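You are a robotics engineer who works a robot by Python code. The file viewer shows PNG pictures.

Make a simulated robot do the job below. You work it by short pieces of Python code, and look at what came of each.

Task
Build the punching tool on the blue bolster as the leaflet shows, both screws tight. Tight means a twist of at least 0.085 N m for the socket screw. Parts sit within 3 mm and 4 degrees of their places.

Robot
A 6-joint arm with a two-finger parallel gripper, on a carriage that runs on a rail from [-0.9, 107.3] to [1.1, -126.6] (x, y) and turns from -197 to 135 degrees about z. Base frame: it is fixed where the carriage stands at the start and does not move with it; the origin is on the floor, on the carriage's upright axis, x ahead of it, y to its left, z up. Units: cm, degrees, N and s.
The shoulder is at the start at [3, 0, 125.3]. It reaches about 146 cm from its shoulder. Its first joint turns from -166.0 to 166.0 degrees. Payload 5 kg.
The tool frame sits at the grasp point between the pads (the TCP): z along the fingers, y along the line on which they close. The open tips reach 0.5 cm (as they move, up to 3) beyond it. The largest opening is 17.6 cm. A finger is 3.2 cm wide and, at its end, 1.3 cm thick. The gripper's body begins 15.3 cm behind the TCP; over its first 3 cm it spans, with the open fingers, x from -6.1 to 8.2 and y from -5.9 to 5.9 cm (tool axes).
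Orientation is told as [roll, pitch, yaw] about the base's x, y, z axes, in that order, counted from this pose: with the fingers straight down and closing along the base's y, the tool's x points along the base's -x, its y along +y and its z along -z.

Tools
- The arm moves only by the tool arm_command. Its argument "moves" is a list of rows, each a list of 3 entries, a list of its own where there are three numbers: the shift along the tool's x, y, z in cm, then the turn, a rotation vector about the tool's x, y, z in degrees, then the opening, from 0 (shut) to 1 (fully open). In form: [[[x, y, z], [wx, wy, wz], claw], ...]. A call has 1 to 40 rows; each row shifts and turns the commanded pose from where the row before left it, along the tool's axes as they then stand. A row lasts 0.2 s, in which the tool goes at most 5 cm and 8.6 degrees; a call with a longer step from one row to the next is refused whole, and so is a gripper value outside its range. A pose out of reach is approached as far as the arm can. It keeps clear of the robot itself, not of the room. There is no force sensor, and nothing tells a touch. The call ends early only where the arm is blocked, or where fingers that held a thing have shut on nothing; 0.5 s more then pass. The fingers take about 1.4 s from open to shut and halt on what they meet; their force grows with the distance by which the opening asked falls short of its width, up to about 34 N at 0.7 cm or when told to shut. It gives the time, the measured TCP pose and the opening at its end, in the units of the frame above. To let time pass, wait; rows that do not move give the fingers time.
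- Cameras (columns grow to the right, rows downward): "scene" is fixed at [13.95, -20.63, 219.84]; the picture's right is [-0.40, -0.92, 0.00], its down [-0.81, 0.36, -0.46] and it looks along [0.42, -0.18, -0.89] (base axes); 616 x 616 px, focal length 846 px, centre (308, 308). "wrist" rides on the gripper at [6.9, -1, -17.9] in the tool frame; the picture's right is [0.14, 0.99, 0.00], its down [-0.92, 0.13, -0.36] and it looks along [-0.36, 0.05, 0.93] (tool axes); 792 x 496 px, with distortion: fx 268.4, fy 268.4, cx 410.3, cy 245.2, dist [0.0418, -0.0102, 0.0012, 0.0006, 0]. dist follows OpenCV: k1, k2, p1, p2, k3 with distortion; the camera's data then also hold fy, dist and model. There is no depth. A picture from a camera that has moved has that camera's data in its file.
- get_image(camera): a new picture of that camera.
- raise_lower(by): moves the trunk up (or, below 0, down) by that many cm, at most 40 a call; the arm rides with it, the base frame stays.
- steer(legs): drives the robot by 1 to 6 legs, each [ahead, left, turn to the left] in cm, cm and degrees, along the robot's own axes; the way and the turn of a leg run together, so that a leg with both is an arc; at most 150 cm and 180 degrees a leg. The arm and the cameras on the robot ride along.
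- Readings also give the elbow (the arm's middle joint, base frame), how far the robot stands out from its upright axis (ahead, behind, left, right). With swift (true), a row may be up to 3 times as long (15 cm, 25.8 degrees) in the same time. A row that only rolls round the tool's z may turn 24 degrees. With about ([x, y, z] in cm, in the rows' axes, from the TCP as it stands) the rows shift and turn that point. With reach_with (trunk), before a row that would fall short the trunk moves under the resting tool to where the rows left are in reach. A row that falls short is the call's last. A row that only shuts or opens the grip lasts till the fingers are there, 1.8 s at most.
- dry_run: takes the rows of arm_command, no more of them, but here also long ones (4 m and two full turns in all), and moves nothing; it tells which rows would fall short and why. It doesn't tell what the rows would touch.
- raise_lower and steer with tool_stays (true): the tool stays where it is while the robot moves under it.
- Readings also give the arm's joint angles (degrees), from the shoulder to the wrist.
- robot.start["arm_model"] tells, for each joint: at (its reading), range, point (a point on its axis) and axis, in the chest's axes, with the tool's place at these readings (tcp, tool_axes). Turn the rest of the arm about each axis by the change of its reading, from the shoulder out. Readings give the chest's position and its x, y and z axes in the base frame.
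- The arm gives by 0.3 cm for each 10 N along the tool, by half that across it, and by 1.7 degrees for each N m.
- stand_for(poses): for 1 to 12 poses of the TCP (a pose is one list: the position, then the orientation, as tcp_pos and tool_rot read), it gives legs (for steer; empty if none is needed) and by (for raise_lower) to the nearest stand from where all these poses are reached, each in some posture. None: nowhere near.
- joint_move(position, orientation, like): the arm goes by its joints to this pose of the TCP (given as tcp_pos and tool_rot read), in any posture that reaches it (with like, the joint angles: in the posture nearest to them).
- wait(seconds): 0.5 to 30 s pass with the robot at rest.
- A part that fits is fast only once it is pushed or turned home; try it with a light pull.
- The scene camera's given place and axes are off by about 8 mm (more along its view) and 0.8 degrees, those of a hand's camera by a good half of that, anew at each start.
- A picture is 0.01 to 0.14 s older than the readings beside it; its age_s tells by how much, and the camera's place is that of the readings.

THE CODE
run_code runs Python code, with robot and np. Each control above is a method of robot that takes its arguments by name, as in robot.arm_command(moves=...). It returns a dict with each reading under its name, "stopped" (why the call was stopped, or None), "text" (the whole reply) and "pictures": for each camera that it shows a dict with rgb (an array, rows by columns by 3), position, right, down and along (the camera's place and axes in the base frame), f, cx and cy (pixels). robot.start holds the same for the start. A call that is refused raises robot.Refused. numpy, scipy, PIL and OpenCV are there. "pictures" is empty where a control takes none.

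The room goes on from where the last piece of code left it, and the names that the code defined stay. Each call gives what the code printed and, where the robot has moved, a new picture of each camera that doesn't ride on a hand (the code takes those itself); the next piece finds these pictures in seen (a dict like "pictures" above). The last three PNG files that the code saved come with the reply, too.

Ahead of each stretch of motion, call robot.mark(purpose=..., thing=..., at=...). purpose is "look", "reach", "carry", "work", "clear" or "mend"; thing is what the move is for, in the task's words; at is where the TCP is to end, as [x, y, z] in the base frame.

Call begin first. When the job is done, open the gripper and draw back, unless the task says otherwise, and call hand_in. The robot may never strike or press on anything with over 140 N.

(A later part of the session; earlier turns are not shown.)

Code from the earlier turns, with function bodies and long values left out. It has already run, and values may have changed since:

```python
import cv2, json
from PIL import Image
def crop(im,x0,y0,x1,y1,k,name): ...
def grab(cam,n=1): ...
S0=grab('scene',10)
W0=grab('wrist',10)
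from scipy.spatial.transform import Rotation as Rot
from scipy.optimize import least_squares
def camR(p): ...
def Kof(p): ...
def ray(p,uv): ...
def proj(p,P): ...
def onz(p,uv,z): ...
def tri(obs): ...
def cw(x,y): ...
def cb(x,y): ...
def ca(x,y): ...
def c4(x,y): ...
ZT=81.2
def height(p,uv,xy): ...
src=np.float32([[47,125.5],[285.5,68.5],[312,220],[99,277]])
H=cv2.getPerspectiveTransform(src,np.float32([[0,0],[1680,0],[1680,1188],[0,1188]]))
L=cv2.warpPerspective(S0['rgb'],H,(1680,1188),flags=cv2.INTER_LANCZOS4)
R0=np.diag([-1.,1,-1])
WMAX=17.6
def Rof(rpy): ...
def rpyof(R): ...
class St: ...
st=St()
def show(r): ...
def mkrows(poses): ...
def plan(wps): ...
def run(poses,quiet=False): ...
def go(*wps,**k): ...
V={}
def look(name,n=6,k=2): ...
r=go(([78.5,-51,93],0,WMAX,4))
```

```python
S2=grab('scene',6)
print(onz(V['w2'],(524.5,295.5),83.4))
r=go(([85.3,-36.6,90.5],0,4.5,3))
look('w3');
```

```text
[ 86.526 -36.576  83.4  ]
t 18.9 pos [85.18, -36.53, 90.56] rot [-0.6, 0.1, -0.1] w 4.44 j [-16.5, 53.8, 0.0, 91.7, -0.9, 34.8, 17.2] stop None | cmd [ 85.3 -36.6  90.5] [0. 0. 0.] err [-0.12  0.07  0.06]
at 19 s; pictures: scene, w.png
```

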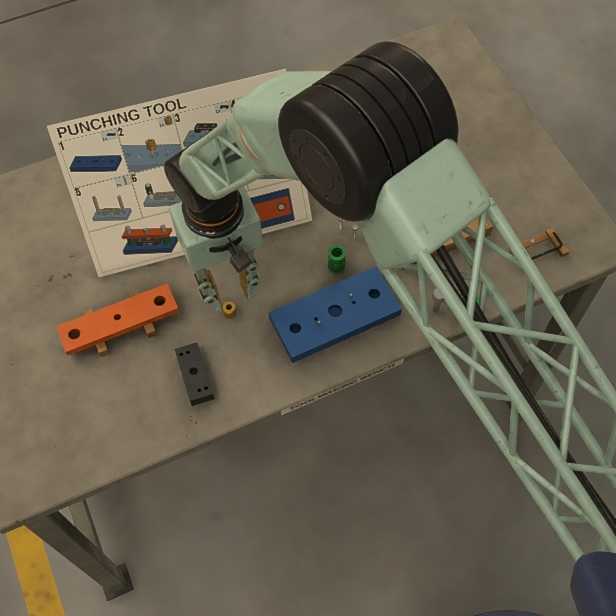

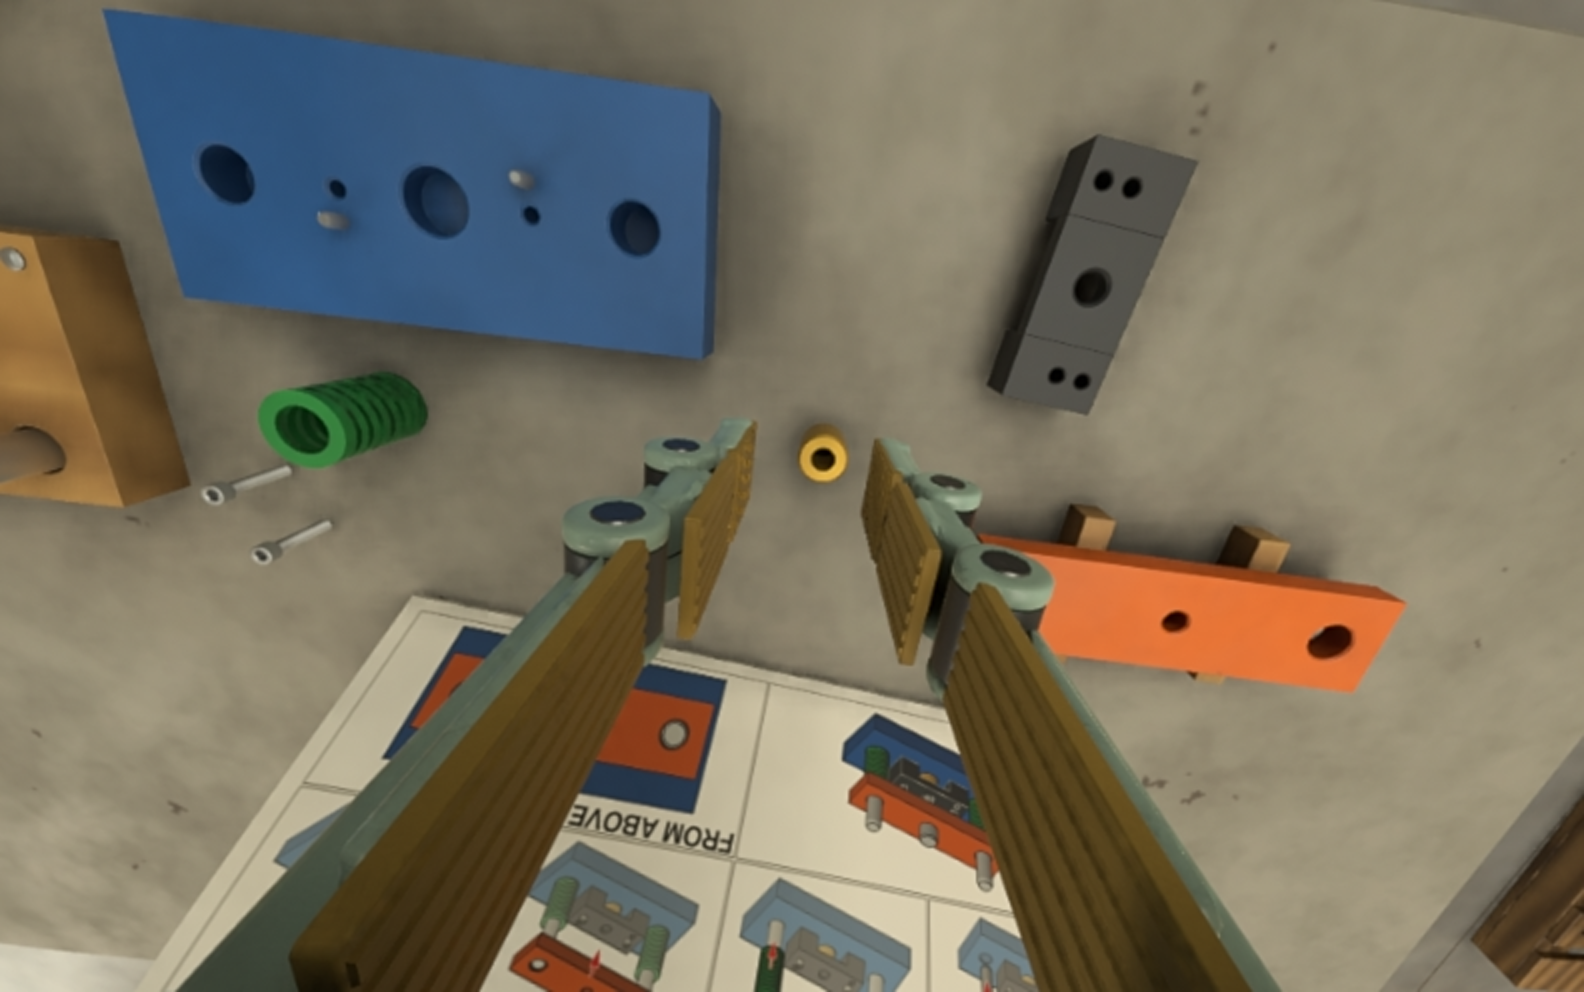

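```python
from scipy.ndimage import map_coordinates, gaussian_filter1d, spline_filter
S3=grab('scene',6)
def samp(p,uv):
    if '_sp' not in p: p['_sp']=[spline_filter(p['rgb'][...,c].astype(float),3) for c in range(3)]
    return np.stack([map_coordinates(p['_sp'][c],[uv[...,1],uv[...,0]],order=3,prefilter=False,mode='nearest') for c in range(3)],-1)
def edges(p,P,N,half,n=41):
    t=np.linspace(-half,half,n); Q=P[:,None]+t[None,:,None]*N[:,None]
    uv=proj(p,Q.reshape(-1,3)).reshape(len(P),n,2); c=samp(p,uv)
    g=np.linalg.norm(np.gradient(c,axis=1),axis=2); i=np.clip(g.argmax(1),1,n-2); k=np.arange(len(P))
    a,b,d=g[k,i-1],g[k,i],g[k,i+1]; off=np.clip(.5*(a-d)/(a-2*b+d-1e-9),-1,1)
    tt=t[i]+off*(t[1]-t[0]); h,w=p['rgb'].shape[:2]
    ok=(g.argmax(1)>0)&(g.argmax(1)<n-1)&(uv[k,i,0]>1)&(uv[k,i,0]<w-2)&(uv[k,i,1]>1)&(uv[k,i,1]<h-2)
    return (P+tt[:,None]*N)[ok],b[ok]
def fitcircle(p,uv,z,r,arc=(0,360),fixr=False,px=2.0):
    c=onz(p,uv,z); s=np.linalg.norm(c-p['position'])/p['f']; th=np.radians(np.linspace(*arc,60,endpoint=False))
    N=np.stack([np.cos(th),np.sin(th),0*th],1)
    for it in range(4):
        E,g=edges(p,c+r*N,N,min(px*s,.75*r))
        f=lambda x:np.linalg.norm(E[:,:2]-x[:2],axis=1)-(r if fixr else x[2])
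        o=least_squares(f,[c[0],c[1],r],loss='cauchy',f_scale=.25*s); c=np.array([o.x[0],o.x[1],z]); r=r if fixr else o.x[2]
    return proj(p,c)[0],r,np.median(np.abs(o.fun))/s,c
def fitline(p,A,B,rng=(.1,.9),px=2.0):
    A=np.array(A,float);B=np.array(B,float); s=np.linalg.norm((A+B)/2-p['position'])/p['f']
    for it in range(3):
        d=(B-A)/np.linalg.norm(B-A); n=np.array([-d[1],d[0],0]); P=A+np.linspace(*rng,50)[:,None]*(B-A)
        E,g=edges(p,P,np.tile(n,(50,1)),px*s); u=(E-A)@d; v=(E-A)@n
        o=least_squares(lambda x:v-x[0]-x[1]*u,[0,0],loss='cauchy',f_scale=.25*s).x
        A,B=A+o[0]*n,B+(o[0]+o[1]*np.linalg.norm(B-A))*n
    return A,B
def isect(l1,l2):
    t=np.linalg.lstsq(np.array([l1[1]-l1[0],l2[0]-l2[1]]).T,l2[0]-l1[0],rcond=None)[0]; return l1[0]+t[0]*(l1[1]-l1[0])
def fitquad(p,uvs,z):
    C=[onz(p,u,z) for u in uvs]; Ls=[fitline(p,C[i],C[(i+1)%4]) for i in range(4)]
    return [proj(p,isect(Ls[i-1],Ls[i]))[0] for i in range(4)]
V['s']=S0
h=lambda x,y:(x/2-.25,y/2-.25)
CIR={'bL':(83.6,.95),'bC':(83.6,1.2),'bR':(83.6,.95),'tL':(83.6,.3),'tR':(83.6,.3),'die':(83.3,.5),'stC':(83.4,.7),'st_n0':(83.4,.33),'st_n1':(83.4,.33),'st_f0':(83.4,.33),'st_f1':(83.4,.33),'spr1':(86.5,.9),'spr2':(86.5,.9),'orC':(85,.6),'orL':(85,1.),'orR':(85,1.),'wh1':(84.2,.3),'wh2':(84.2,.3),'wh3':(84.2,.6)}
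raw={'s':{'bL':cb(282,897),'bC':cb(561,775),'bR':cb(835,656),'tR':cb(692,716),'die':ca(1133,222),'stC':ca(920,606),'st_f0':ca(887,493),'st_f1':ca(847,505),'st_n0':ca(955,720),'st_n1':ca(995,708),'spr1':cb(573,366),'spr2':c4(843,556),'orC':ca(464,282),'orL':ca(205,383),'orR':ca(717,184),'wh1':c4(659,314),'wh2':c4(771,268),'wh3':c4(779,137)},
'w1':{'bL':h(1021,514),'bC':h(919,503),'bR':h(816,493),'tR':h(871,498),'tL':h(968,509),'stC':h(1271,541),'st_n0':h(1298,498),'st_n1':h(1283,495),'spr1':h(840,621),'spr2':h(613,344),'wh1':h(631,549),'wh2':h(552,540),'wh3':h(505,606)},
'w2':{'bL':h(925,421),'bC':h(772,405),'bR':h(614,387),'tR':h(698,397),'tL':h(845,413),'stC':h(1298,464),'st_n0':h(1341,394),'st_n1':h(1318,388),'st_f0':h(1261,530),'st_f1':h(1282,535),'spr1':h(657,582),'spr2':h(202,98),'wh1':h(213,459),'die':h(1050,591)},
'w3':{'bL':h(635,228),'bC':h(436,202),'bR':h(227,174),'tR':h(337,188),'tL':h(531,215),'stC':h(1092,287),'st_n0':h(1132,187),'st_n1':h(1103,180),'st_f0':h(1057,375),'st_f1':h(1082,381),'spr1':h(302,428),'die':h(823,459),'orC':h(1175,621),'orL':h(1330,641)}}
OBS={v:{} for v in raw}
for v in raw:
    for k,uv in raw[v].items():
        u,rr,e,c=fitcircle(V[v],uv,*CIR[k]); OBS[v][k]=u; print(v,k,u-uv,round(rr,3),round(e,2),c)
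qs={'s':[cb(97,793),cb(848,463),cb(1028,762),cb(258,1104)],'w1':[h(1043,574),h(773,547),h(784,427),h(1076,456)],'w2':[h(963,516),h(560,475),h(546,275),h(1003,328)],'w3':[h(703,358),h(184,296),h(104,10),h(710,93)]}
for v in qs:
    for k,u,u0 in zip(['b_fl','b_fr','b_nr','b_nl'],fitquad(V[v],qs[v],83.6),qs[v]): OBS[v][k]=u; print(v,k,u-u0,onz(V[v],u,83.6))
```

```text
s bL [-0.07   0.002] 1.014 0.07 [ 76.257 -45.279  83.6  ]
s bC [-0.101  0.219] 1.284 0.09 [ 76.56  -53.262  83.6  ]
s bR [-0.07   0.073] 1.035 0.07 [ 76.906 -61.3    83.6  ]
s tR [-0.009  0.02 ] 0.331 0.11 [ 76.799 -57.134  83.6  ]
s die [0.023 0.018] 0.56 0.05 [ 85.169 -35.951  83.3  ]
s stC [0.13  0.067] 0.747 0.16 [ 75.785 -25.699  83.4  ]
s st_f0 [-0.018  0.127] 0.31 0.07 [ 79.582 -26.021  83.4  ]
s st_f1 [-0.069  0.209] 0.311 0.11 [ 79.677 -24.795  83.4  ]
s st_n0 [0.073 0.191] 0.3 0.04 [ 72.002 -25.383  83.4  ]
s st_n1 [0.158 0.023] 0.324 0.04 [ 71.913 -26.595  83.4  ]
s spr1 [-0.041 -0.048] 1.006 0.07 [ 86.168 -57.899  86.5  ]
s spr2 [-0.009  0.444] 1.03 0.06 [ 67.609 -75.741  86.5  ]
s orC [0.01 0.02] 0.628 0.09 [ 90.38  -16.772  85.   ]
s orL [0.105 0.099] 1.031 0.09 [90.217 -8.768 85.   ]
s orR [-0.022  0.088] 1.028 0.05 [ 90.489 -24.745  85.   ]
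s wh1 [0.152 0.026] 0.331 0.1 [ 83.489 -75.042  84.2  ]
s wh2 [0.147 0.182] 0.345 0.07 [ 83.621 -81.088  84.2  ]
s wh3 [0.035 0.228] 0.671 0.06 [ 90.148 -84.991  84.2  ]
w1 bL [-0.016  0.007] 1.018 0.09 [ 77.602 -45.94   83.6  ]
w1 bC [-0.151  0.035] 1.296 0.11 [ 77.788 -53.904  83.6  ]
w1 bR [-0.004 -0.118] 1.035 0.06 [ 78.026 -61.842  83.6  ]
w1 tR [-0.447  0.19 ] 0.301 0.06 [ 77.917 -57.666  83.6  ]
w1 tL [-0.248 -0.363] 0.296 0.04 [ 77.698 -50.106  83.6  ]
w1 stC [-0.455  0.353] 0.691 0.07 [ 77.292 -26.374  83.4  ]
w1 st_n0 [0.258 0.011] 0.294 0.06 [ 73.53  -25.898  83.4  ]
w1 st_n1 [ 0.208 -0.069] 0.304 0.03 [ 73.439 -27.088  83.4  ]
w1 spr1 [-0.005 -0.041] 1.001 0.05 [ 87.233 -58.699  86.5  ]
w1 spr2 [0.535 0.325] 1.021 0.05 [ 68.634 -75.993  86.5  ]
w1 wh1 [-0.01  -0.075] 0.377 0.07 [ 84.421 -75.551  84.2  ]
w1 wh2 [ 0.085 -0.141] 0.351 0.06 [ 84.421 -81.527  84.2  ]
w1 wh3 [-0.324 -0.111] 0.679 0.05 [ 90.931 -85.505  84.2  ]
w2 bL [-0.565  0.221] 1.032 0.16 [ 77.543 -45.863  83.6  ]
w2 bC [-0.056 -0.004] 1.314 0.15 [ 77.759 -53.748  83.6  ]
w2 bR [0.038 0.298] 1.027 0.13 [ 77.985 -61.733  83.6  ]
w2 tR [-0.298 -0.01 ] 0.33 0.09 [ 77.874 -57.55   83.6  ]
w2 tL [-0.59   0.151] 0.337 0.09 [ 77.682 -50.027  83.6  ]
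w2 stC [-0.649  0.344] 0.651 0.16 [ 77.269 -26.23   83.4  ]
w2 st_n0 [ 0.021 -0.166] 0.333 0.04 [ 73.47  -25.768  83.4  ]
w2 st_n1 [-0.181  0.268] 0.322 0.07 [ 73.375 -26.986  83.4  ]
w2 st_f0 [-0.224  0.08 ] 0.329 0.05 [ 81.101 -26.472  83.4  ]
w2 st_f1 [-0.177 -0.187] 0.326 0.08 [ 81.198 -25.266  83.4  ]
w2 spr1 [-0.143  0.386] 1.019 0.08 [ 87.208 -58.495  86.5  ]
w2 spr2 [-0.309 -0.29 ] 1.034 0.04 [ 68.634 -75.689  86.5  ]
w2 wh1 [0.074 0.005] 0.349 0.07 [ 84.346 -81.425  84.2  ]
w2 die [-0.06   0.328] 0.575 0.04 [ 86.587 -36.496  83.3  ]
w3 bL [-0.294  0.327] 1.015 0.07 [ 77.56  -45.574  83.6  ]
w3 bC [0.017 0.207] 1.279 0.1 [ 77.786 -53.538  83.6  ]
w3 bR [-0.087 -0.006] 1.008 0.05 [ 77.98  -61.558  83.6  ]
w3 tR [0.225 0.287] 0.307 0.04 [ 77.868 -57.351  83.6  ]
w3 tL [0.164 0.013] 0.315 0.09 [ 77.675 -49.762  83.6  ]
w3 stC [0.091 0.21 ] 0.797 0.1 [ 77.184 -25.965  83.4  ]
w3 st_n0 [-0.331  0.31 ] 0.351 0.09 [ 73.38  -25.652  83.4  ]
w3 st_n1 [0.103 0.18 ] 0.357 0.15 [ 73.27  -26.845  83.4  ]
w3 st_f0 [-0.365  0.169] 0.359 0.06 [ 81.009 -26.354  83.4  ]
w3 st_f1 [-0.39   0.168] 0.348 0.05 [ 81.123 -25.158  83.4  ]
w3 spr1 [-0.117  0.879] 1.032 0.04 [ 87.286 -58.118  86.5  ]
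w3 die [-0.109  0.089] 0.596 0.07 [ 86.521 -36.39   83.3  ]
w3 orC [-0.343  0.117] 0.608 0.08 [ 92.004 -17.701  85.   ]
w3 orL [-0.483  0.311] 1.011 0.1 [91.977 -9.858 85.   ]
s b_fl [-0.567 -0.881] [ 81.128 -42.062  83.6  ]
s b_fr [-0.124 -0.29 ] [ 82.114 -64.176  83.6  ]
s b_nr [0.299 0.01 ] [ 72.067 -64.597  83.6  ]
s b_nl [ 0.056 -0.01 ] [ 71.157 -42.461  83.6  ]
w1 b_fl [-0.579  0.055] [ 82.504 -42.892  83.6  ]
w1 b_fr [-0.509  0.454] [ 83.178 -64.685  83.6  ]
w1 b_nr [-1.01  -0.685] [ 73.152 -64.999  83.6  ]
w1 b_nl [2.332 0.531] [ 72.535 -42.867  83.6  ]
w2 b_fl [-0.167  0.033] [ 82.475 -42.678  83.6  ]
w2 b_fr [-0.849 -0.136] [ 83.092 -64.669  83.6  ]
w2 b_nr [-0.784 -0.569] [ 73.099 -64.9    83.6  ]
w2 b_nl [0.909 0.143] [ 72.515 -42.944  83.6  ]
w3 b_fl [-0.276  0.404] [ 82.455 -42.487  83.6  ]
w3 b_fr [-0.15   0.722] [ 83.083 -64.553  83.6  ]
w3 b_nr [-1.127 -1.085] [ 73.051 -64.786  83.6  ]
w3 b_nl [-0.519 -0.121] [ 72.481 -42.757  83.6  ]
at 19 s; pictures: none, as the robot has not moved
```

```python
Rs=[];ts=[]
for k in['w0','w1','w2','w3']:
    p=V[k];Rs.append(Rof(p['read']['tool_rot']).T@camR(p))
RC=Rot.from_matrix(Rs).mean().as_matrix()
RC=np.array(robot.start['arm_model']['tool_axes'])@camR(V['w0']); u_,_,vt_=np.linalg.svd(RC);RC=u_@vt_
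for k in['w0','w1','w2','w3']:
    p=V[k];Rt=camR(p)@RC.T; ts.append(Rt.T@(p['position']-p['read']['tcp_pos'])); print(rpyof(Rt),p['read']['tool_rot'],ts[-1])
TC=np.mean(ts,0)
def toolpose(p):
    Rt=camR(p)@RC.T; return p['position']-Rt@TC,Rt
def mkcam(p,pos,R):
    q=dict(p);q['position']=np.array(pos,float);q['right'],q['down'],q['along']=R.T; return q
rv=lambda v:Rot.from_rotvec(v,degrees=True).as_matrix()
def fproj(p,pos,R,X):
    Q=(X-pos)@R; x=Q[:,0]/Q[:,2];y=Q[:,1]/Q[:,2]
    k1,k2,p1,p2,k3=p.get('dist',np.zeros(5)); r2=x*x+y*y; d=1+k1*r2+k2*r2*r2
    return np.stack([p['f']*(x*d+2*p1*x*y+p2*(r2+2*x*x))+p['cx'],p['f']*(y*d+p1*(r2+2*y*y)+2*p2*x*y)+p['cy']],1)
def BA(views,sp=.04,sr=.06,tprior=(np.zeros(3),np.ones(3)*.4),verbose=True,extra=None):
    names=sorted({k for v in views for k in OBS[v] if sum(k in OBS[u] for u in views)>1}); ix={k:i for i,k in enumerate(names)}
    X0=np.array([tri([(V[v],OBS[v][k]) for v in views if k in OBS[v]])[0] for k in names])
    wv=[v for v in views if v!='s']; TP={v:toolpose(V[v]) for v in wv}; Rs_=camR(V['s'])
    I={v:[ix[k] for k in OBS[v] if k in ix] for v in views}; U={v:np.array([OBS[v][k] for k in OBS[v] if k in ix]) for v in views}
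    n0=12+6*len(wv)
    def cams(x):
        C={'s':(V['s']['position']+x[6:9],rv(x[9:12])@Rs_)}
        for i,v in enumerate(wv):
            d=x[12+6*i:18+6*i]; t,R=TP[v]; R=rv(d[3:])@R; C[v]=(t+d[:3]+R@(TC+x[:3]),R@rv(x[3:6])@RC)
        return C
    def res(x):
        C=cams(x);X=x[n0:].reshape(-1,3);o=[]
        for v in views:
            e=(fproj(V[v],*C[v],X[I[v]])-U[v]).ravel()/.15; o.append(e/(1+(e/2)**2)**.25)
        o+=[(x[:3]-tprior[0])/tprior[1],x[3:6]/.5,x[6:9]/1.,x[9:12]/.8,(x[12:n0].reshape(-1,6)/([sp]*3+[sr]*3)).ravel()]
        if extra: o.append(extra(x,{k:X[ix[k]] for k in names}))
        return np.concatenate(o)
    o=least_squares(res,np.r_[np.zeros(n0),X0.ravel()],method='lm'); x=o.x; C=cams(x); X=x[n0:].reshape(-1,3)
    sd=np.sqrt(np.diag(np.linalg.inv(o.jac.T@o.jac)))
    print('cost',o.cost,'hand',x[:6],'sd',sd[:6],'scene',x[6:12])
    if verbose:
        for v in views: print(v,'rms',np.sqrt(np.mean((fproj(V[v],*C[v],X[I[v]])-U[v])**2)).round(2),x[12+6*wv.index(v):18+6*wv.index(v)] if v!='s' else '')
        for k in names: print(k,X[ix[k]])
    return x,{k:X[ix[k]] for k in names},{v:mkcam(V[v],*C[v]) for v in views}
del OBS['w1']['b_nl']
xb,PT,CV=BA(['s','w1','w2','w3'],sp=.1,sr=.15)
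def toolcam(p,x=None):
    x=xb if x is None else x
    return mkcam(p,TC+x[:3],rv(x[3:6])@RC)
def onplane(p,uv,ax,val):
    o,r=ray(p,uv); return o+r*(val-o[ax])/r[ax]
tc=toolcam(W0)
for uv,y in[((150+985/8-.5,180+198/8-.5),-8.795),((150+998/8-.5,180+565/8-.5),-8.795),((500+293/8-.5,220+175/8-.5),8.795),((500+181/8-.5,220+502/8-.5),8.795),((150+665/8-.5,180+335/8-.5),-8.795),((150+700/8-.5,180+783/8-.5),-8.795),((500+570/8-.5,220+380/8-.5),8.795),((500+418/8-.5,220+782/8-.5),8.795)]: print(onplane(tc,uv,1,y))
crop(V['w3']['rgb'],310,195,500,300,8,'a.png')
```

```text
[-0.     0.     0.006] [0.0, 0.0, 0.0] [  6.87   -1.119 -17.88 ]
[-0.061  0.041 -0.078] [0.0, 0.0, -0.2] [  6.852  -0.999 -18.044]
[-0.429  0.54  -0.142] [-0.4, 0.5, 0.0] [  6.937  -1.021 -17.948]
[-0.61   0.18  -0.051] [-0.6, 0.1, -0.1] [  6.716  -0.998 -17.999]
cost 94.96446936375241 hand [ 0.013  0.112 -0.069 -0.167  0.046 -0.257] sd [0.382 0.377 0.378 0.255 0.298 0.254] scene [ 0.104 -0.654 -0.411  0.373 -0.533 -0.389]
s rms 0.56 
w1 rms 0.91 [-0.029 -0.006  0.064 -0.001  0.032 -0.018]
w2 rms 0.09 [ 0.021  0.044 -0.022  0.002  0.035  0.041]
w3 rms 0.17 [ 0.006 -0.032 -0.039  0.01  -0.062 -0.001]
bC [ 77.822 -53.517  83.355]
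bL [ 77.569 -45.507  83.36 ]
bR [ 78.064 -61.544  83.401]
b_fl [ 82.484 -42.34   83.454]
b_fr [ 83.189 -64.408  83.513]
b_nl [ 72.453 -42.65   83.481]
b_nr [ 73.143 -64.738  83.462]
die [ 86.471 -36.204  83.407]
orC [ 92.199 -17.049  84.562]
orL [92.149 -8.992 84.551]
spr1 [ 87.519 -58.311  86.053]
spr2 [ 68.685 -75.974  85.981]
stC [ 77.129 -25.88   83.431]
st_f0 [ 80.931 -26.235  83.561]
st_f1 [ 81.037 -25.025  83.55 ]
st_n0 [ 73.321 -25.553  83.547]
st_n1 [ 73.224 -26.753  83.542]
tL [ 77.707 -49.72   83.371]
tR [ 77.937 -57.334  83.396]
wh1 [ 80.938 -72.899  91.646]
wh2 [ 85.03  -81.731  83.173]
wh3 [ 91.175 -85.359  83.914]
[ 1.953 -8.795 -1.414]
[-1.135 -8.795 -1.461]
[ 1.555  8.795 -0.3  ]
[-1.746  8.795 -0.261]
[ 2.015 -8.795 -5.419]
[-0.991 -8.795 -5.501]
[ 1.631  8.795 -4.532]
[-1.658  8.795 -4.606]
at 19 s; pictures: a.png
```

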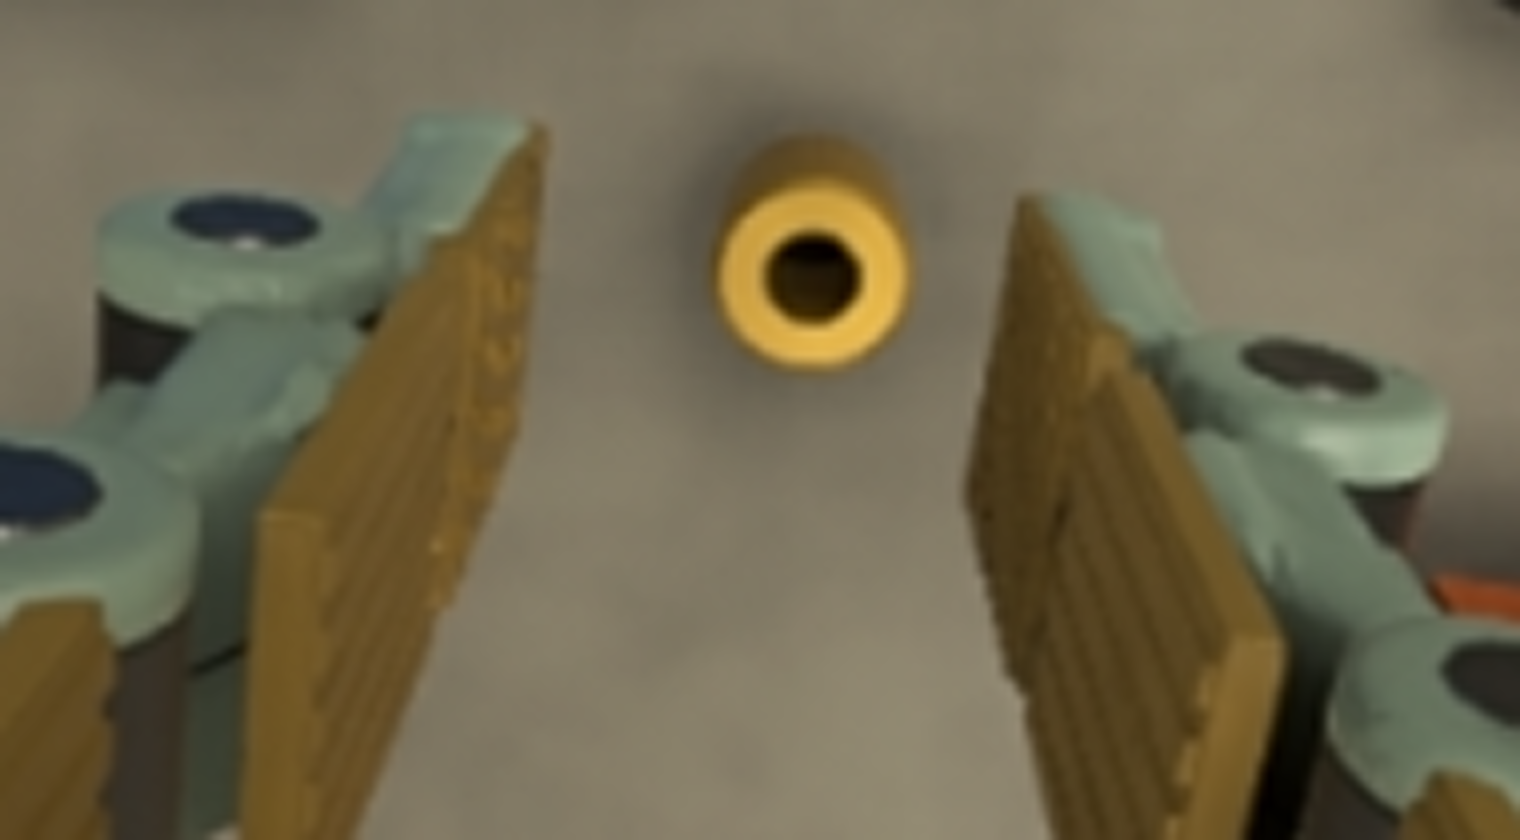

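```python
g=robot.get_image(camera='wrist'); print(g.keys(), g['text'], g['pictures']['wrist']['position'], V['w3']['position'], V['w3']['read'])
OBS['w2']['wh2']=OBS['w2'].pop('wh1')
xb,PT,CV=BA(['s','w1','w2','w3'],sp=.06,sr=.08)
def blob(p,uv,ab,ang=8):
    # ellipse fit in the picture
    c=np.array(uv,float);a,b=ab
    for it in range(4):
        th=np.linspace(0,2*np.pi,72,endpoint=False); A=np.radians(ang); Rm=np.array([[np.cos(A),-np.sin(A)],[np.sin(A),np.cos(A)]])
        P=c+np.stack([a*np.cos(th),b*np.sin(th)],1)@Rm.T; N=np.stack([b*np.cos(th),a*np.sin(th)],1)@Rm.T; N/=np.linalg.norm(N,axis=1)[:,None]
        t=np.linspace(-2,2,81); Q=P[:,None]+t[None,:,None]*N[:,None]; gg=np.linalg.norm(np.gradient(samp(p,Q),axis=1),axis=2)
        E=Q[np.arange(72),gg.argmax(1)]
        def f(x):
            A=np.radians(x[4]);D=(E-x[:2])@np.array([[np.cos(A),-np.sin(A)],[np.sin(A),np.cos(A)]]); q=np.hypot(D[:,0]/x[2],D[:,1]/x[3]); return (q-1)*q/np.hypot(D[:,0]/x[2]**2,D[:,1]/x[3]**2)
        x=least_squares(f,[*c,a,b,ang],loss='cauchy',f_scale=.2).x; c=x[:2];a,b,ang=x[2:]
    return x
caps={'o':[blob(V['w2'],h(380,437),(14.5,3.8),-2),blob(V['w2'],h(1216,549),(13,3.8),20),blob(V['w2'],h(118,523),(28,7.5),-6),blob(V['w2'],h(1424,685),(24,7),24)],
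'3':[blob(V['w3'],h(681,445),(9.3,3.3),3),blob(V['w3'],h(947,482),(8.8,3.3),12),blob(V['w3'],h(617,512),(14,5.5),3),blob(V['w3'],h(1006,563),(13,5.5),15)]}
tc=toolcam(W0)
for k in caps:
    for c in caps[k]: print(k,c,onplane(tc,c[:2],0,1.9))
```

```text
dict_keys(['stopped', 'text', 'taken', 'pictures']) taken [ 78.52 -37.33 108.59] [ 78.52 -37.33 108.59] {'tcp_pos': [85.18, -36.53, 90.56], 'tool_rot': [-0.6, 0.1, -0.1], 'gripper_width': 4.44, 'joint angles': [-16.5, 53.8, 0.0, 91.7, -0.9, 34.8, 17.2]}
cost 27.827456415853824 hand [ 0.035  0.119 -0.104 -0.221  0.023 -0.316] sd [0.38  0.375 0.375 0.204 0.269 0.193] scene [ 0.24  -0.675 -0.552  0.373 -0.513 -0.372]
s rms 0.08 
w1 rms 0.12 [-0.024 -0.021  0.029  0.029 -0.013 -0.028]
w2 rms 0.09 [ 0.027  0.056 -0.004 -0.025  0.039  0.034]
w3 rms 0.17 [-0.004 -0.033 -0.023  0.001 -0.024  0.002]
bC [ 77.813 -53.47   83.423]
bL [ 77.552 -45.468  83.44 ]
bR [ 78.063 -61.491  83.461]
b_fl [ 82.456 -42.299  83.546]
b_fr [ 83.187 -64.349  83.568]
b_nl [ 72.44  -42.617  83.571]
b_nr [ 73.149 -64.687  83.52 ]
die [ 86.426 -36.17   83.513]
orC [ 92.115 -17.058  84.691]
orL [92.057 -9.019 84.685]
spr1 [ 87.508 -58.254  86.111]
spr2 [ 68.701 -75.901  86.054]
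stC [ 77.092 -25.875  83.544]
st_f0 [ 80.887 -26.226  83.675]
st_f1 [ 80.991 -25.019  83.666]
st_n0 [ 73.29  -25.55   83.657]
st_n1 [ 73.194 -26.748  83.65 ]
tL [ 77.694 -49.677  83.445]
tR [ 77.932 -57.284  83.461]
wh1 [ 84.583 -75.282  83.96 ]
wh2 [ 84.594 -81.281  84.   ]
wh3 [ 91.132 -85.235  84.012]
o [189.124 217.973  14.688   3.851  -1.66 ] [  1.9   -10.75   -5.431]
o [607.642 274.261  12.889   3.175  18.226] [ 1.9   10.114 -5.527]
o [ 58.751 261.476  28.81    7.177  -7.976] [  1.9   -10.878 -10.366]
o [711.958 341.651  24.053   5.849  23.576] [  1.9    10.257 -10.423]
3 [340.171 222.185   9.312   3.125   4.15 ] [ 1.9   -4.259 -2.964]
3 [473.374 240.583   8.997   2.957  12.824] [ 1.9    3.676 -3.014]
3 [308.32  256.082  13.915   5.845  -0.626] [ 1.9   -4.373 -7.918]
3 [502.38  281.135  13.235   5.363  17.416] [ 1.9    3.809 -7.931]
at 19 s; pictures: none, as the robot has not moved
```

```python
TPR=(np.array([-.13,.41,0.]),np.array([.02,.01,.01]))
xb,PT,CV=BA(['s','w1','w2','w3'],sp=.06,sr=.08,tprior=TPR)
tc=toolcam(W0)
for uv,y in[((150+985/8-.5,180+198/8-.5),-8.795),((150+998/8-.5,180+565/8-.5),-8.795),((500+293/8-.5,220+175/8-.5),8.795),((500+181/8-.5,220+502/8-.5),8.795),((310+548/8-.5,195+125/8-.5),-2.22),((310+1018/8-.5,195+195/8-.5),2.22),((310+522/8-.5,195+430/8-.5),-2.22),((310+965/8-.5,195+495/8-.5),2.22)]: print(onplane(tc,uv,1,y))
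for k in caps:
    for c in caps[k]: print(k,onplane(tc,c[:2],0,1.65))
def circ(c,r,n=48):
    th=np.linspace(0,2*np.pi,n+1); return np.array(c,float)+r*np.stack([np.cos(th),np.sin(th),0*th],1)
def ov(p,box,k,curves=(),name=None,gain=1.,col=(255,0,0)):
    x0,y0,x1,y1=[int(v) for v in box]
    M=np.array([[k,0,(-x0+.5)*k-.5],[0,k,(-y0+.5)*k-.5]],float)
    a=cv2.warpAffine(p['rgb'],M,((x1-x0)*k,(y1-y0)*k),flags=cv2.INTER_CUBIC); a=np.clip(a*float(gain),0,255).astype(np.uint8)
    for c in curves:
        u=(proj(p,c)-[x0,y0]+.5)*k-.5
        for q in u: cv2.circle(a,(int(q[0]*16),int(q[1]*16)),18,col,-1,cv2.LINE_AA,4)
    if name: Image.fromarray(a).save(name)
    return a
def around(p,P,hw,hh=None):
    u=proj(p,P)[0].round(); hh=hh or hw; return (u[0]-hw,u[1]-hh,u[0]+hw,u[1]+hh)
def save(a,name='a.png'): Image.fromarray(a).save(name)
# bench marks
print('mark',tri([(CV['w2'],h(1388,308)),(CV['w3'],h(1198,88)),(CV['w1'],h(1331,440))]))
print('mark',tri([(CV['w2'],h(1451,279)),(CV['w3'],h(1272,47)),(CV['w1'],h(1371,422))]))
print('bolster bottom',height(CV['w3'],h(720,111),PT['b_nl']),height(CV['s'],cb(265,1140),PT['b_nl']),height(CV['s'],cb(1022,803),PT['b_nr']))
D=PT['die'];B=PT['bC']
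cs=[circ(D,1.2),circ([D[0],D[1],81.0],1.2),circ(B,1.27),circ(B-[0,0,1.2],1.27),circ(PT['bL'],1.0),circ(PT['bL']-[0,0,2.2],1.0)]
save(np.vstack([np.hstack([ov(CV[v],around(CV[v],P,22),10,cs,gain=g) for v in['s','w2','w3']]) for P,g in[(D,1),(B,1.6),(PT['bL'],1.6)]]))
```

```text
cost 27.685274627426306 hand [-0.13   0.41  -0.    -0.225  0.022 -0.323] sd [0.02  0.01  0.01  0.202 0.264 0.191] scene [ 0.376 -0.429 -0.639  0.388 -0.519 -0.36 ]
s rms 0.08 
w1 rms 0.12 [-0.024 -0.024  0.027  0.028 -0.013 -0.028]
w2 rms 0.09 [ 0.027  0.056 -0.004 -0.025  0.038  0.035]
w3 rms 0.17 [-0.005 -0.03  -0.021  0.002 -0.025  0.001]
bC [ 77.979 -53.178  83.313]
bL [ 77.717 -45.175  83.33 ]
bR [ 78.23  -61.199  83.351]
b_fl [ 82.621 -42.005  83.437]
b_fr [ 83.355 -64.057  83.458]
b_nl [ 72.604 -42.325  83.461]
b_nr [ 73.316 -64.396  83.41 ]
die [ 86.592 -35.875  83.404]
orC [ 92.281 -16.757  84.582]
orL [92.223 -8.716 84.576]
spr1 [ 87.675 -57.961  86.002]
spr2 [ 68.869 -75.613  85.942]
stC [ 77.255 -25.579  83.435]
st_f0 [ 81.05  -25.93   83.566]
st_f1 [ 81.154 -24.722  83.557]
st_n0 [ 73.453 -25.255  83.548]
st_n1 [ 73.357 -26.453  83.541]
tL [ 77.86  -49.384  83.336]
tR [ 78.099 -56.992  83.351]
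wh1 [ 84.755 -74.993  83.843]
wh2 [ 84.763 -80.99   83.889]
wh3 [ 91.301 -84.941  83.905]
[ 1.594 -8.795 -0.659]
[-1.625 -8.795 -0.701]
[ 1.592  8.795 -0.831]
[-1.596  8.795 -0.8  ]
[ 1.62 -2.22  1.52]
[1.56  2.22  1.596]
[-1.729 -2.22   2.189]
[-1.464  2.22   1.39 ]
o [  1.65  -10.622  -5.114]
o [ 1.65  10.597 -5.207]
o [  1.65  -10.754 -10.132]
o [  1.65   10.743 -10.187]
3 [ 1.65  -4.023 -2.604]
3 [ 1.65   4.047 -2.652]
3 [ 1.65  -4.139 -7.642]
3 [ 1.65   4.183 -7.654]
mark (array([ 69.186, -22.789,  81.214]), [array([0.2, 0.3]), array([ 0.1, -0.2]), array([-0.2, -0.1])])
mark (array([ 67.477, -20.361,  81.057]), [array([-0.2,  0.3]), array([-0.1, -0.1]), array([ 0.2, -0.1])])
bolster bottom [ 72.609 -42.33   81.124] [ 72.568 -42.423  81.166] [ 73.315 -64.397  81.101]
at 19 s; pictures: a.png
```

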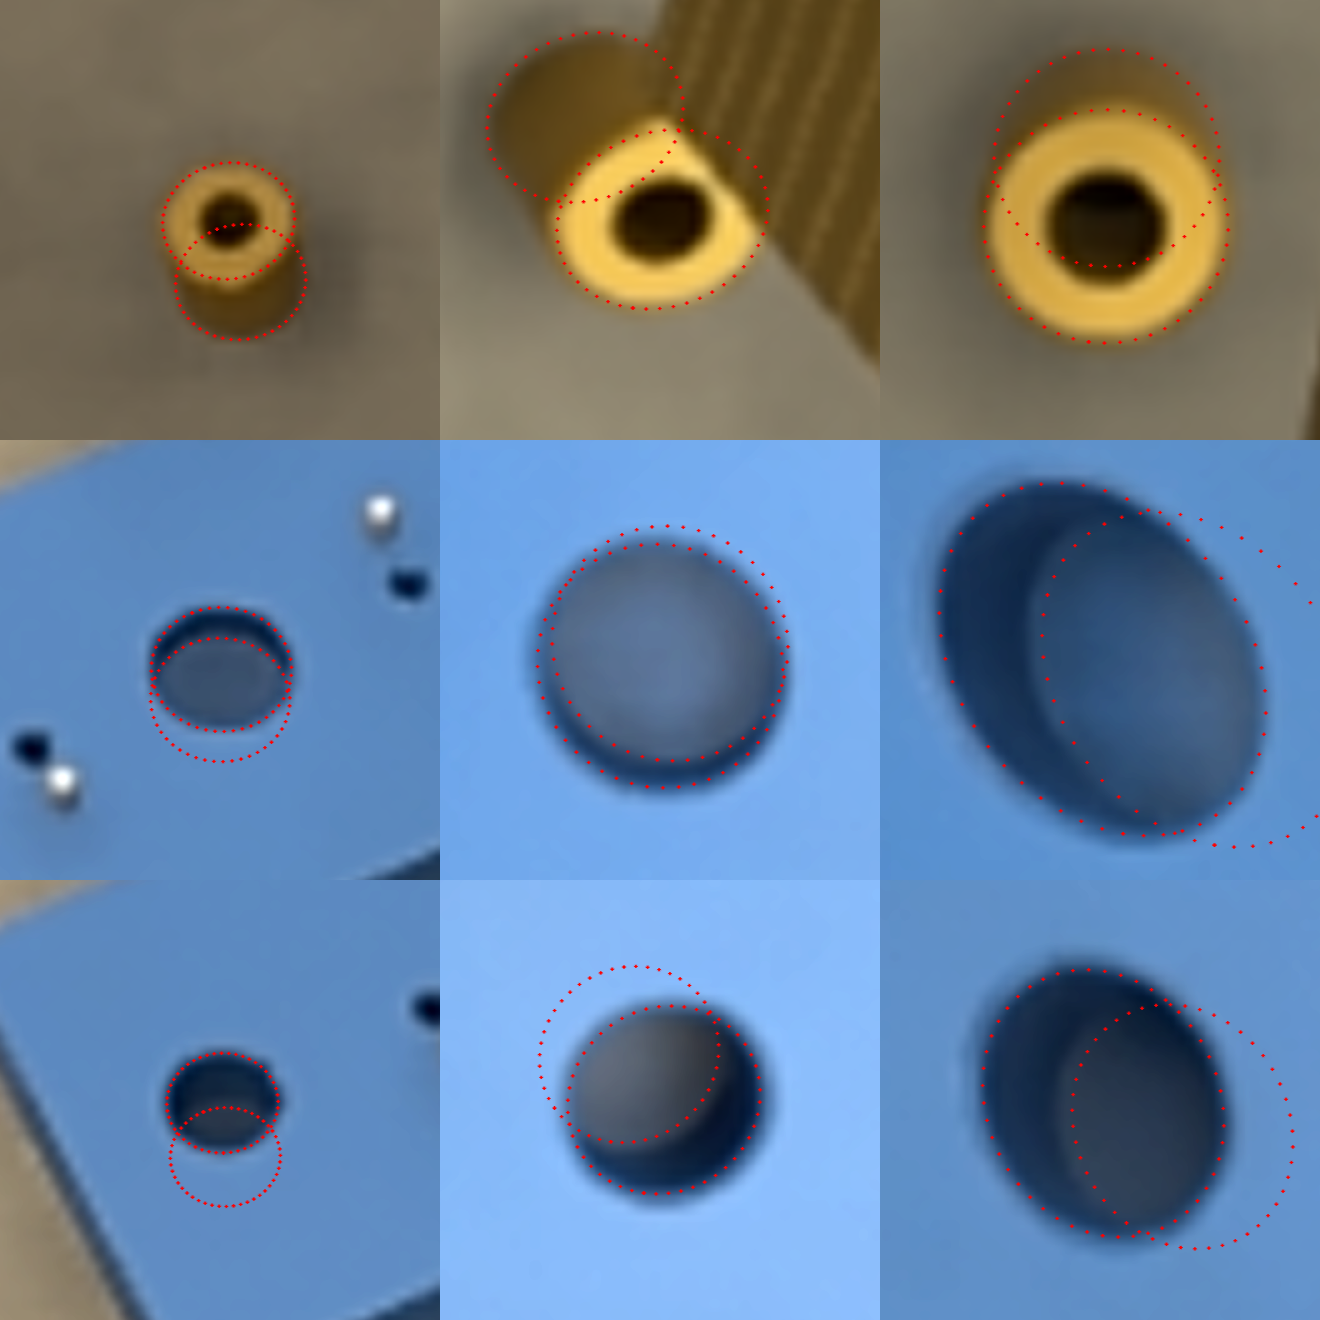

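```python
ZT=81.05; ZB=83.45
def zj(w): return -2.63-2.53*((max(w,2)-2)**2-2.44**2)/(15.6**2-2.44**2)
def fmask(w):
    m=np.zeros((496,792),np.uint8); tc=toolcam(W0); z=zj(w)
    for s in(-1,1):
        secs=[(w/2,w/2+1.4,z+4.5),(w/2,w/2+1.5,z+1.5),(w/2,w/2+3.1,z),(w/2,w/2+3.3,z-5),(2.5,6,-14)]
        for a,b in zip(secs[:-1],secs[1:]):
            P=[[x,s*y,q[2]] for q in(a,b) for y in q[:2] for x in(-1.75,1.75)]
            cv2.fillConvexPoly(m,cv2.convexHull(proj(tc,P).round().astype(np.int32)),1)
    return cv2.dilate(m,np.ones((5,5),np.uint8))
RAD={'bL':1.02,'bR':1.02,'bC':1.29,'tL':.32,'tR':.32,'die':.58,'stC':.72,'st_f0':.34,'st_f1':.34,'st_n0':.34,'st_n1':.34,'spr1':1.02,'spr2':1.02,'orC':.62,'orL':1.02,'orR':1.02,'wh1':.35,'wh2':.35,'wh3':.67}
PT['orR']=onz(CV['s'],OBS['s']['orR'],84.58)
QUADS=[['b_fl','b_fr','b_nr','b_nl']]
gone=set(['stC'])
def nomcam(p):
    t,R=toolpose(p); return mkcam(p,t+R@(TC+xb[:3]),R@rv(xb[3:6])@RC)
def visible(c,m,P):
    if np.any((np.atleast_2d(P)-c['position'])@c['along']<3): return False
    u=proj(c,P).round().astype(int)
    if u.min()<3 or u[:,0].max()>788 or u[:,1].max()>492: return False
    return not m[u[:,1],u[:,0]].any()
def locate(name,skip=(),quiet=False):
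    p=V[name]; samp(p,np.zeros((1,2))); c=nomcam(p); m=fmask(p['read']['gripper_width']); t,R=toolpose(p)
    for rep in range(2):
        ob={}
        for k,r_ in RAD.items():
            if k in gone or k in skip or k not in PT or not visible(c,m,circ(PT[k],r_*1.15)): continue
            try: u,rr,e,cc=fitcircle(c,proj(c,PT[k])[0],PT[k][2],r_)
            except Exception as ex: continue
            if e<.2 and abs(rr-r_)<.07 and np.linalg.norm(cc-PT[k])<.4: ob[k]=u
        for Q in QUADS:
            for i,k in enumerate(Q):
                if k in gone or k in skip: continue
                A=PT[k];Ls=[]
                for j in(i-1,(i+1)%4):
                    d=PT[Q[j]]-A;d[2]=0;B=A+3.5*d/np.linalg.norm(d)
                    if visible(c,m,np.linspace(A,B,8)):
                        try: Ls.append(fitline(c,A,B,(.08,1)))
                        except Exception as ex: pass
                if len(Ls)==2:
                    X=isect(*Ls)
                    if np.linalg.norm(X-A)<.4: ob[k]=proj(c,X)[0]
        ks=list(ob);X=np.array([PT[k] for k in ks]).reshape(-1,3);U=np.array([ob[k] for k in ks]).reshape(-1,2)
        def cam(d): R2=rv(d[3:])@R; return t+d[:3]+R2@(TC+xb[:3]),R2@rv(xb[3:6])@RC
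        def res(d):
            e=(fproj(p,*cam(d),X)-U).ravel()/.2; return np.r_[e/(1+(e/2)**2)**.4,d[:3]/.07,d[3:]/.1]
        d=least_squares(res,np.zeros(6)).x; c=mkcam(p,*cam(d))
    e=np.linalg.norm(fproj(p,*cam(d),X)-U,axis=1)
    OBS[name]={k:ob[k] for k,q in zip(ks,e) if q<1.}; c['tp']=t+d[:3]; c['tR']=rv(d[3:])@R; CV[name]=c
    if not quiet: print(name,'tool',c['tp'],rpyof(c['tR']),'corr',d,{k:round(float(q),2) for k,q in zip(ks,e)})
    return c
st.op=np.zeros(3);st.oe=np.zeros(3)
def sync(c): st.op=st.p-c['tp']; st.oe=(st.e-rpyof(c['tR'])+180)%360-180
def see(name,skip=(),k=2,dosync=True):
    look(name,k=k); c=locate(name,skip)
    if dosync: sync(c)
    return c
def to(*wps,**k):
    o=[]
    for wp in wps:
        q,e,w,s=(list(wp)+[None]*4)[:4]
        if q is not None:q=np.array(q,float)+st.op
        if e is not None:e=(np.array([0,0,e],float) if np.isscalar(e) else np.array(e,float))+st.oe
        o.append((q,e,w,s))
    return go(*o,**k)
def grip(w,**k): return run([(st.p,st.e,w)],**k)
o3=OBS['w3']; c=locate('w3'); OBS['w3']=o3; sync(c)
robot.mark(purpose='reach',thing='brass die',at=[86.6,-35.9,84.4])
D=PT['die']
to(([D[0],D[1],87.3],0,None,2),([D[0],D[1],84.4],0,None,1.5))
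c=see('w4'); print(c['tR'].T@(D-c['tp']))
S4=grab('scene',4); crop(S4['rgb'],180,250,290,340,10,'a.png')
```

```text
w3 tool [ 85.307 -36.525  90.57 ] [-0.597  0.183 -0.046] corr [-0.001 -0.032 -0.021  0.013  0.004  0.004] {'bL': 0.07, 'bR': 0.04, 'bC': 0.17, 'tL': 0.04, 'tR': 0.05, 'die': 0.04, 'st_f0': 0.04, 'st_f1': 0.1, 'st_n0': 0.08, 'st_n1': 0.1, 'spr1': 0.06, 'orC': 0.04, 'orL': 0.04, 'b_fl': 0.26, 'b_fr': 0.42, 'b_nr': 0.11, 'b_nl': 0.19}
t 20.3 pos [86.58, -35.91, 84.36] rot [0.4, -0.3, -0.1] w 4.44 j [-16.4, 58.6, 0.0, 89.6, 0.6, 31.4, 15.9] stop None | cmd [ 86.585 -35.95   84.33 ] [ 0.597 -0.183  0.046] err [-0.005  0.04   0.03 ]
w4 tool [ 86.583 -35.886  84.395] [ 0.404 -0.297 -0.052] corr [ 0.232  0.049  0.044 -0.002 -0.118  0.003] {'bL': 0.12, 'bC': 0.8, 'tL': 0.28, 'tR': 0.05, 'die': 0.05, 'st_f0': 0.13, 'st_f1': 0.19, 'st_n0': 0.57, 'st_n1': 1.01, 'spr1': 0.25, 'orC': 0.12, 'orL': 0.1, 'b_fl': 0.18}
[-0.003  0.004  0.991]
at 20 s; pictures: scene, w.png, a.png
```

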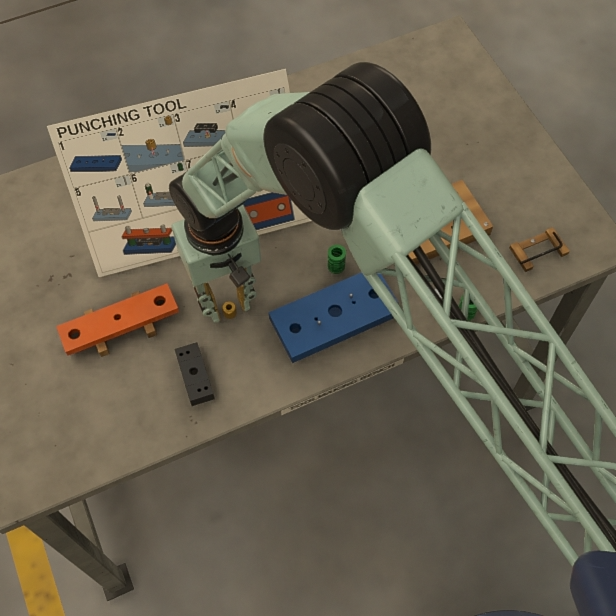

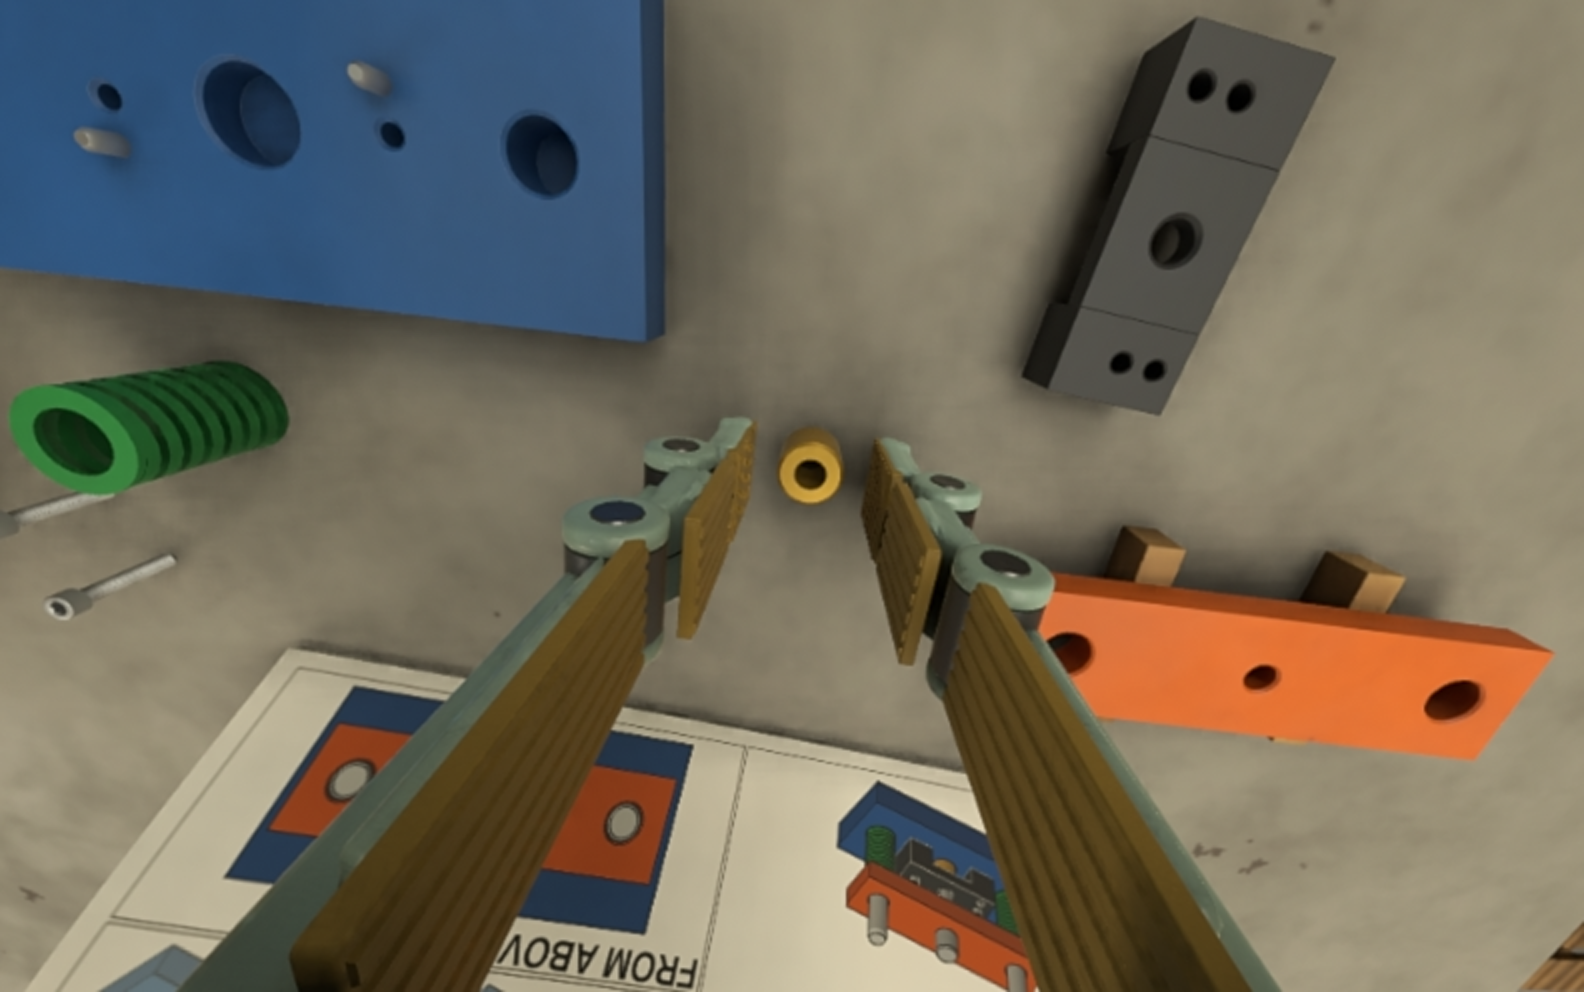

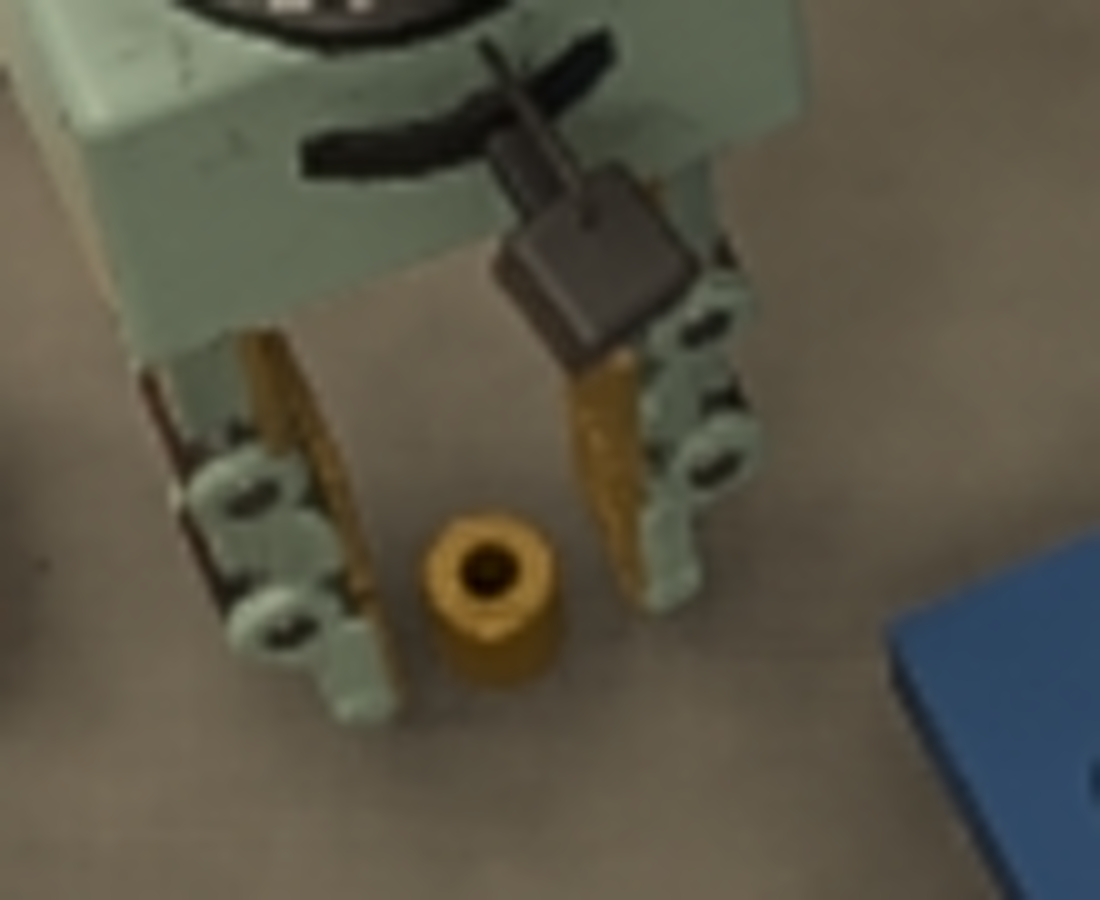

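```python
c=CV['w4']
for a,b in [((180+402/10-.5,250+712/10-.5),(310+1018/8-.5,195+195/8-.5)),((180+632/10-.5,250+610/10-.5),(310+548/8-.5,195+125/8-.5)),((180+288/10-.5,250+632/10-.5),caps['3'][1][:2]),((180+715/10-.5,250+467/10-.5),caps['3'][0][:2])]:
    X,e=tri([(CV['s'],a),(c,b)]); print(X,c['tR'].T@(X-c['tp']),e)
def toolpose(p):
    Rt=Rot.from_matrix([camR(p)@RC.T,Rof(p['read']['tool_rot'])]).mean().as_matrix()
    return np.array(p['read']['tcp_pos'],float),Rt
for k in['bC','st_n0','st_n1']: OBS['w4'].pop(k,None)
xb2,PT2,CV2=BA(['s','w1','w2','w3','w4'],sp=.05,sr=.08,tprior=TPR)
save(np.hstack([ov(c,around(c,D,30),10),ov(S4,(199,280,259,340),10)]))
crop(c['rgb'],20,10,300,110,6,'b.png')
```

```text
[ 85.252 -33.527  82.028] [1.346 2.341 2.377] [array([0.1, 0. ]), array([0.1, 0.1])]
[ 84.9   -38.029  83.141] [ 1.688 -2.153  1.23 ] [array([ 0.2, -0.1]), array([0.6, 0.2])]
[ 84.976 -31.817  86.984] [ 1.597  4.087 -2.569] [array([0.1, 0.1]), array([0.1, 0.4])]
[ 84.824 -39.878  87.255] [ 1.74  -3.973 -2.898] [array([-0.1,  0.1]), array([-0.3,  0.1])]
cost 32.878599053273035 hand [-0.13   0.41  -0.    -0.096 -0.208 -0.623] sd [0.02  0.01  0.01  0.172 0.238 0.172] scene [ 0.034 -0.577 -1.083  0.271 -0.695 -0.068]
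s rms 0.08 
w1 rms 0.11 [ 0.006 -0.02   0.039  0.019 -0.032  0.024]
w2 rms 0.1 [-0.043  0.042 -0.046 -0.033  0.064 -0.046]
w3 rms 0.17 [ 0.067 -0.015 -0.015  0.003  0.006  0.018]
w4 rms 0.04 [-0.031 -0.005  0.025  0.011 -0.043  0.019]
bC [ 78.11  -53.229  83.364]
bL [ 77.804 -45.241  83.371]
bR [ 78.401 -61.236  83.418]
b_fl [ 82.694 -42.055  83.476]
b_fr [ 83.531 -64.062  83.552]
b_nl [ 72.688 -42.422  83.469]
b_nr [ 73.511 -64.452  83.464]
die [ 86.619 -35.911  83.449]
orC [ 92.193 -16.793  84.602]
orL [92.091 -8.772 84.59 ]
spr1 [ 87.809 -57.952  86.088]
spr2 [ 69.119 -75.663  86.003]
stC [ 77.245 -25.683  83.428]
st_f0 [ 81.038 -26.008  83.571]
st_f1 [ 81.137 -24.808  83.552]
st_n0 [ 73.448 -25.379  83.525]
st_n1 [ 73.358 -26.576  83.52 ]
tL [ 77.964 -49.437  83.392]
tR [ 78.249 -57.036  83.411]
wh1 [ 84.981 -74.97   83.966]
wh2 [ 85.021 -80.956  84.025]
wh3 [ 91.538 -84.845  84.115]
at 20 s; pictures: a.png, b.png
```

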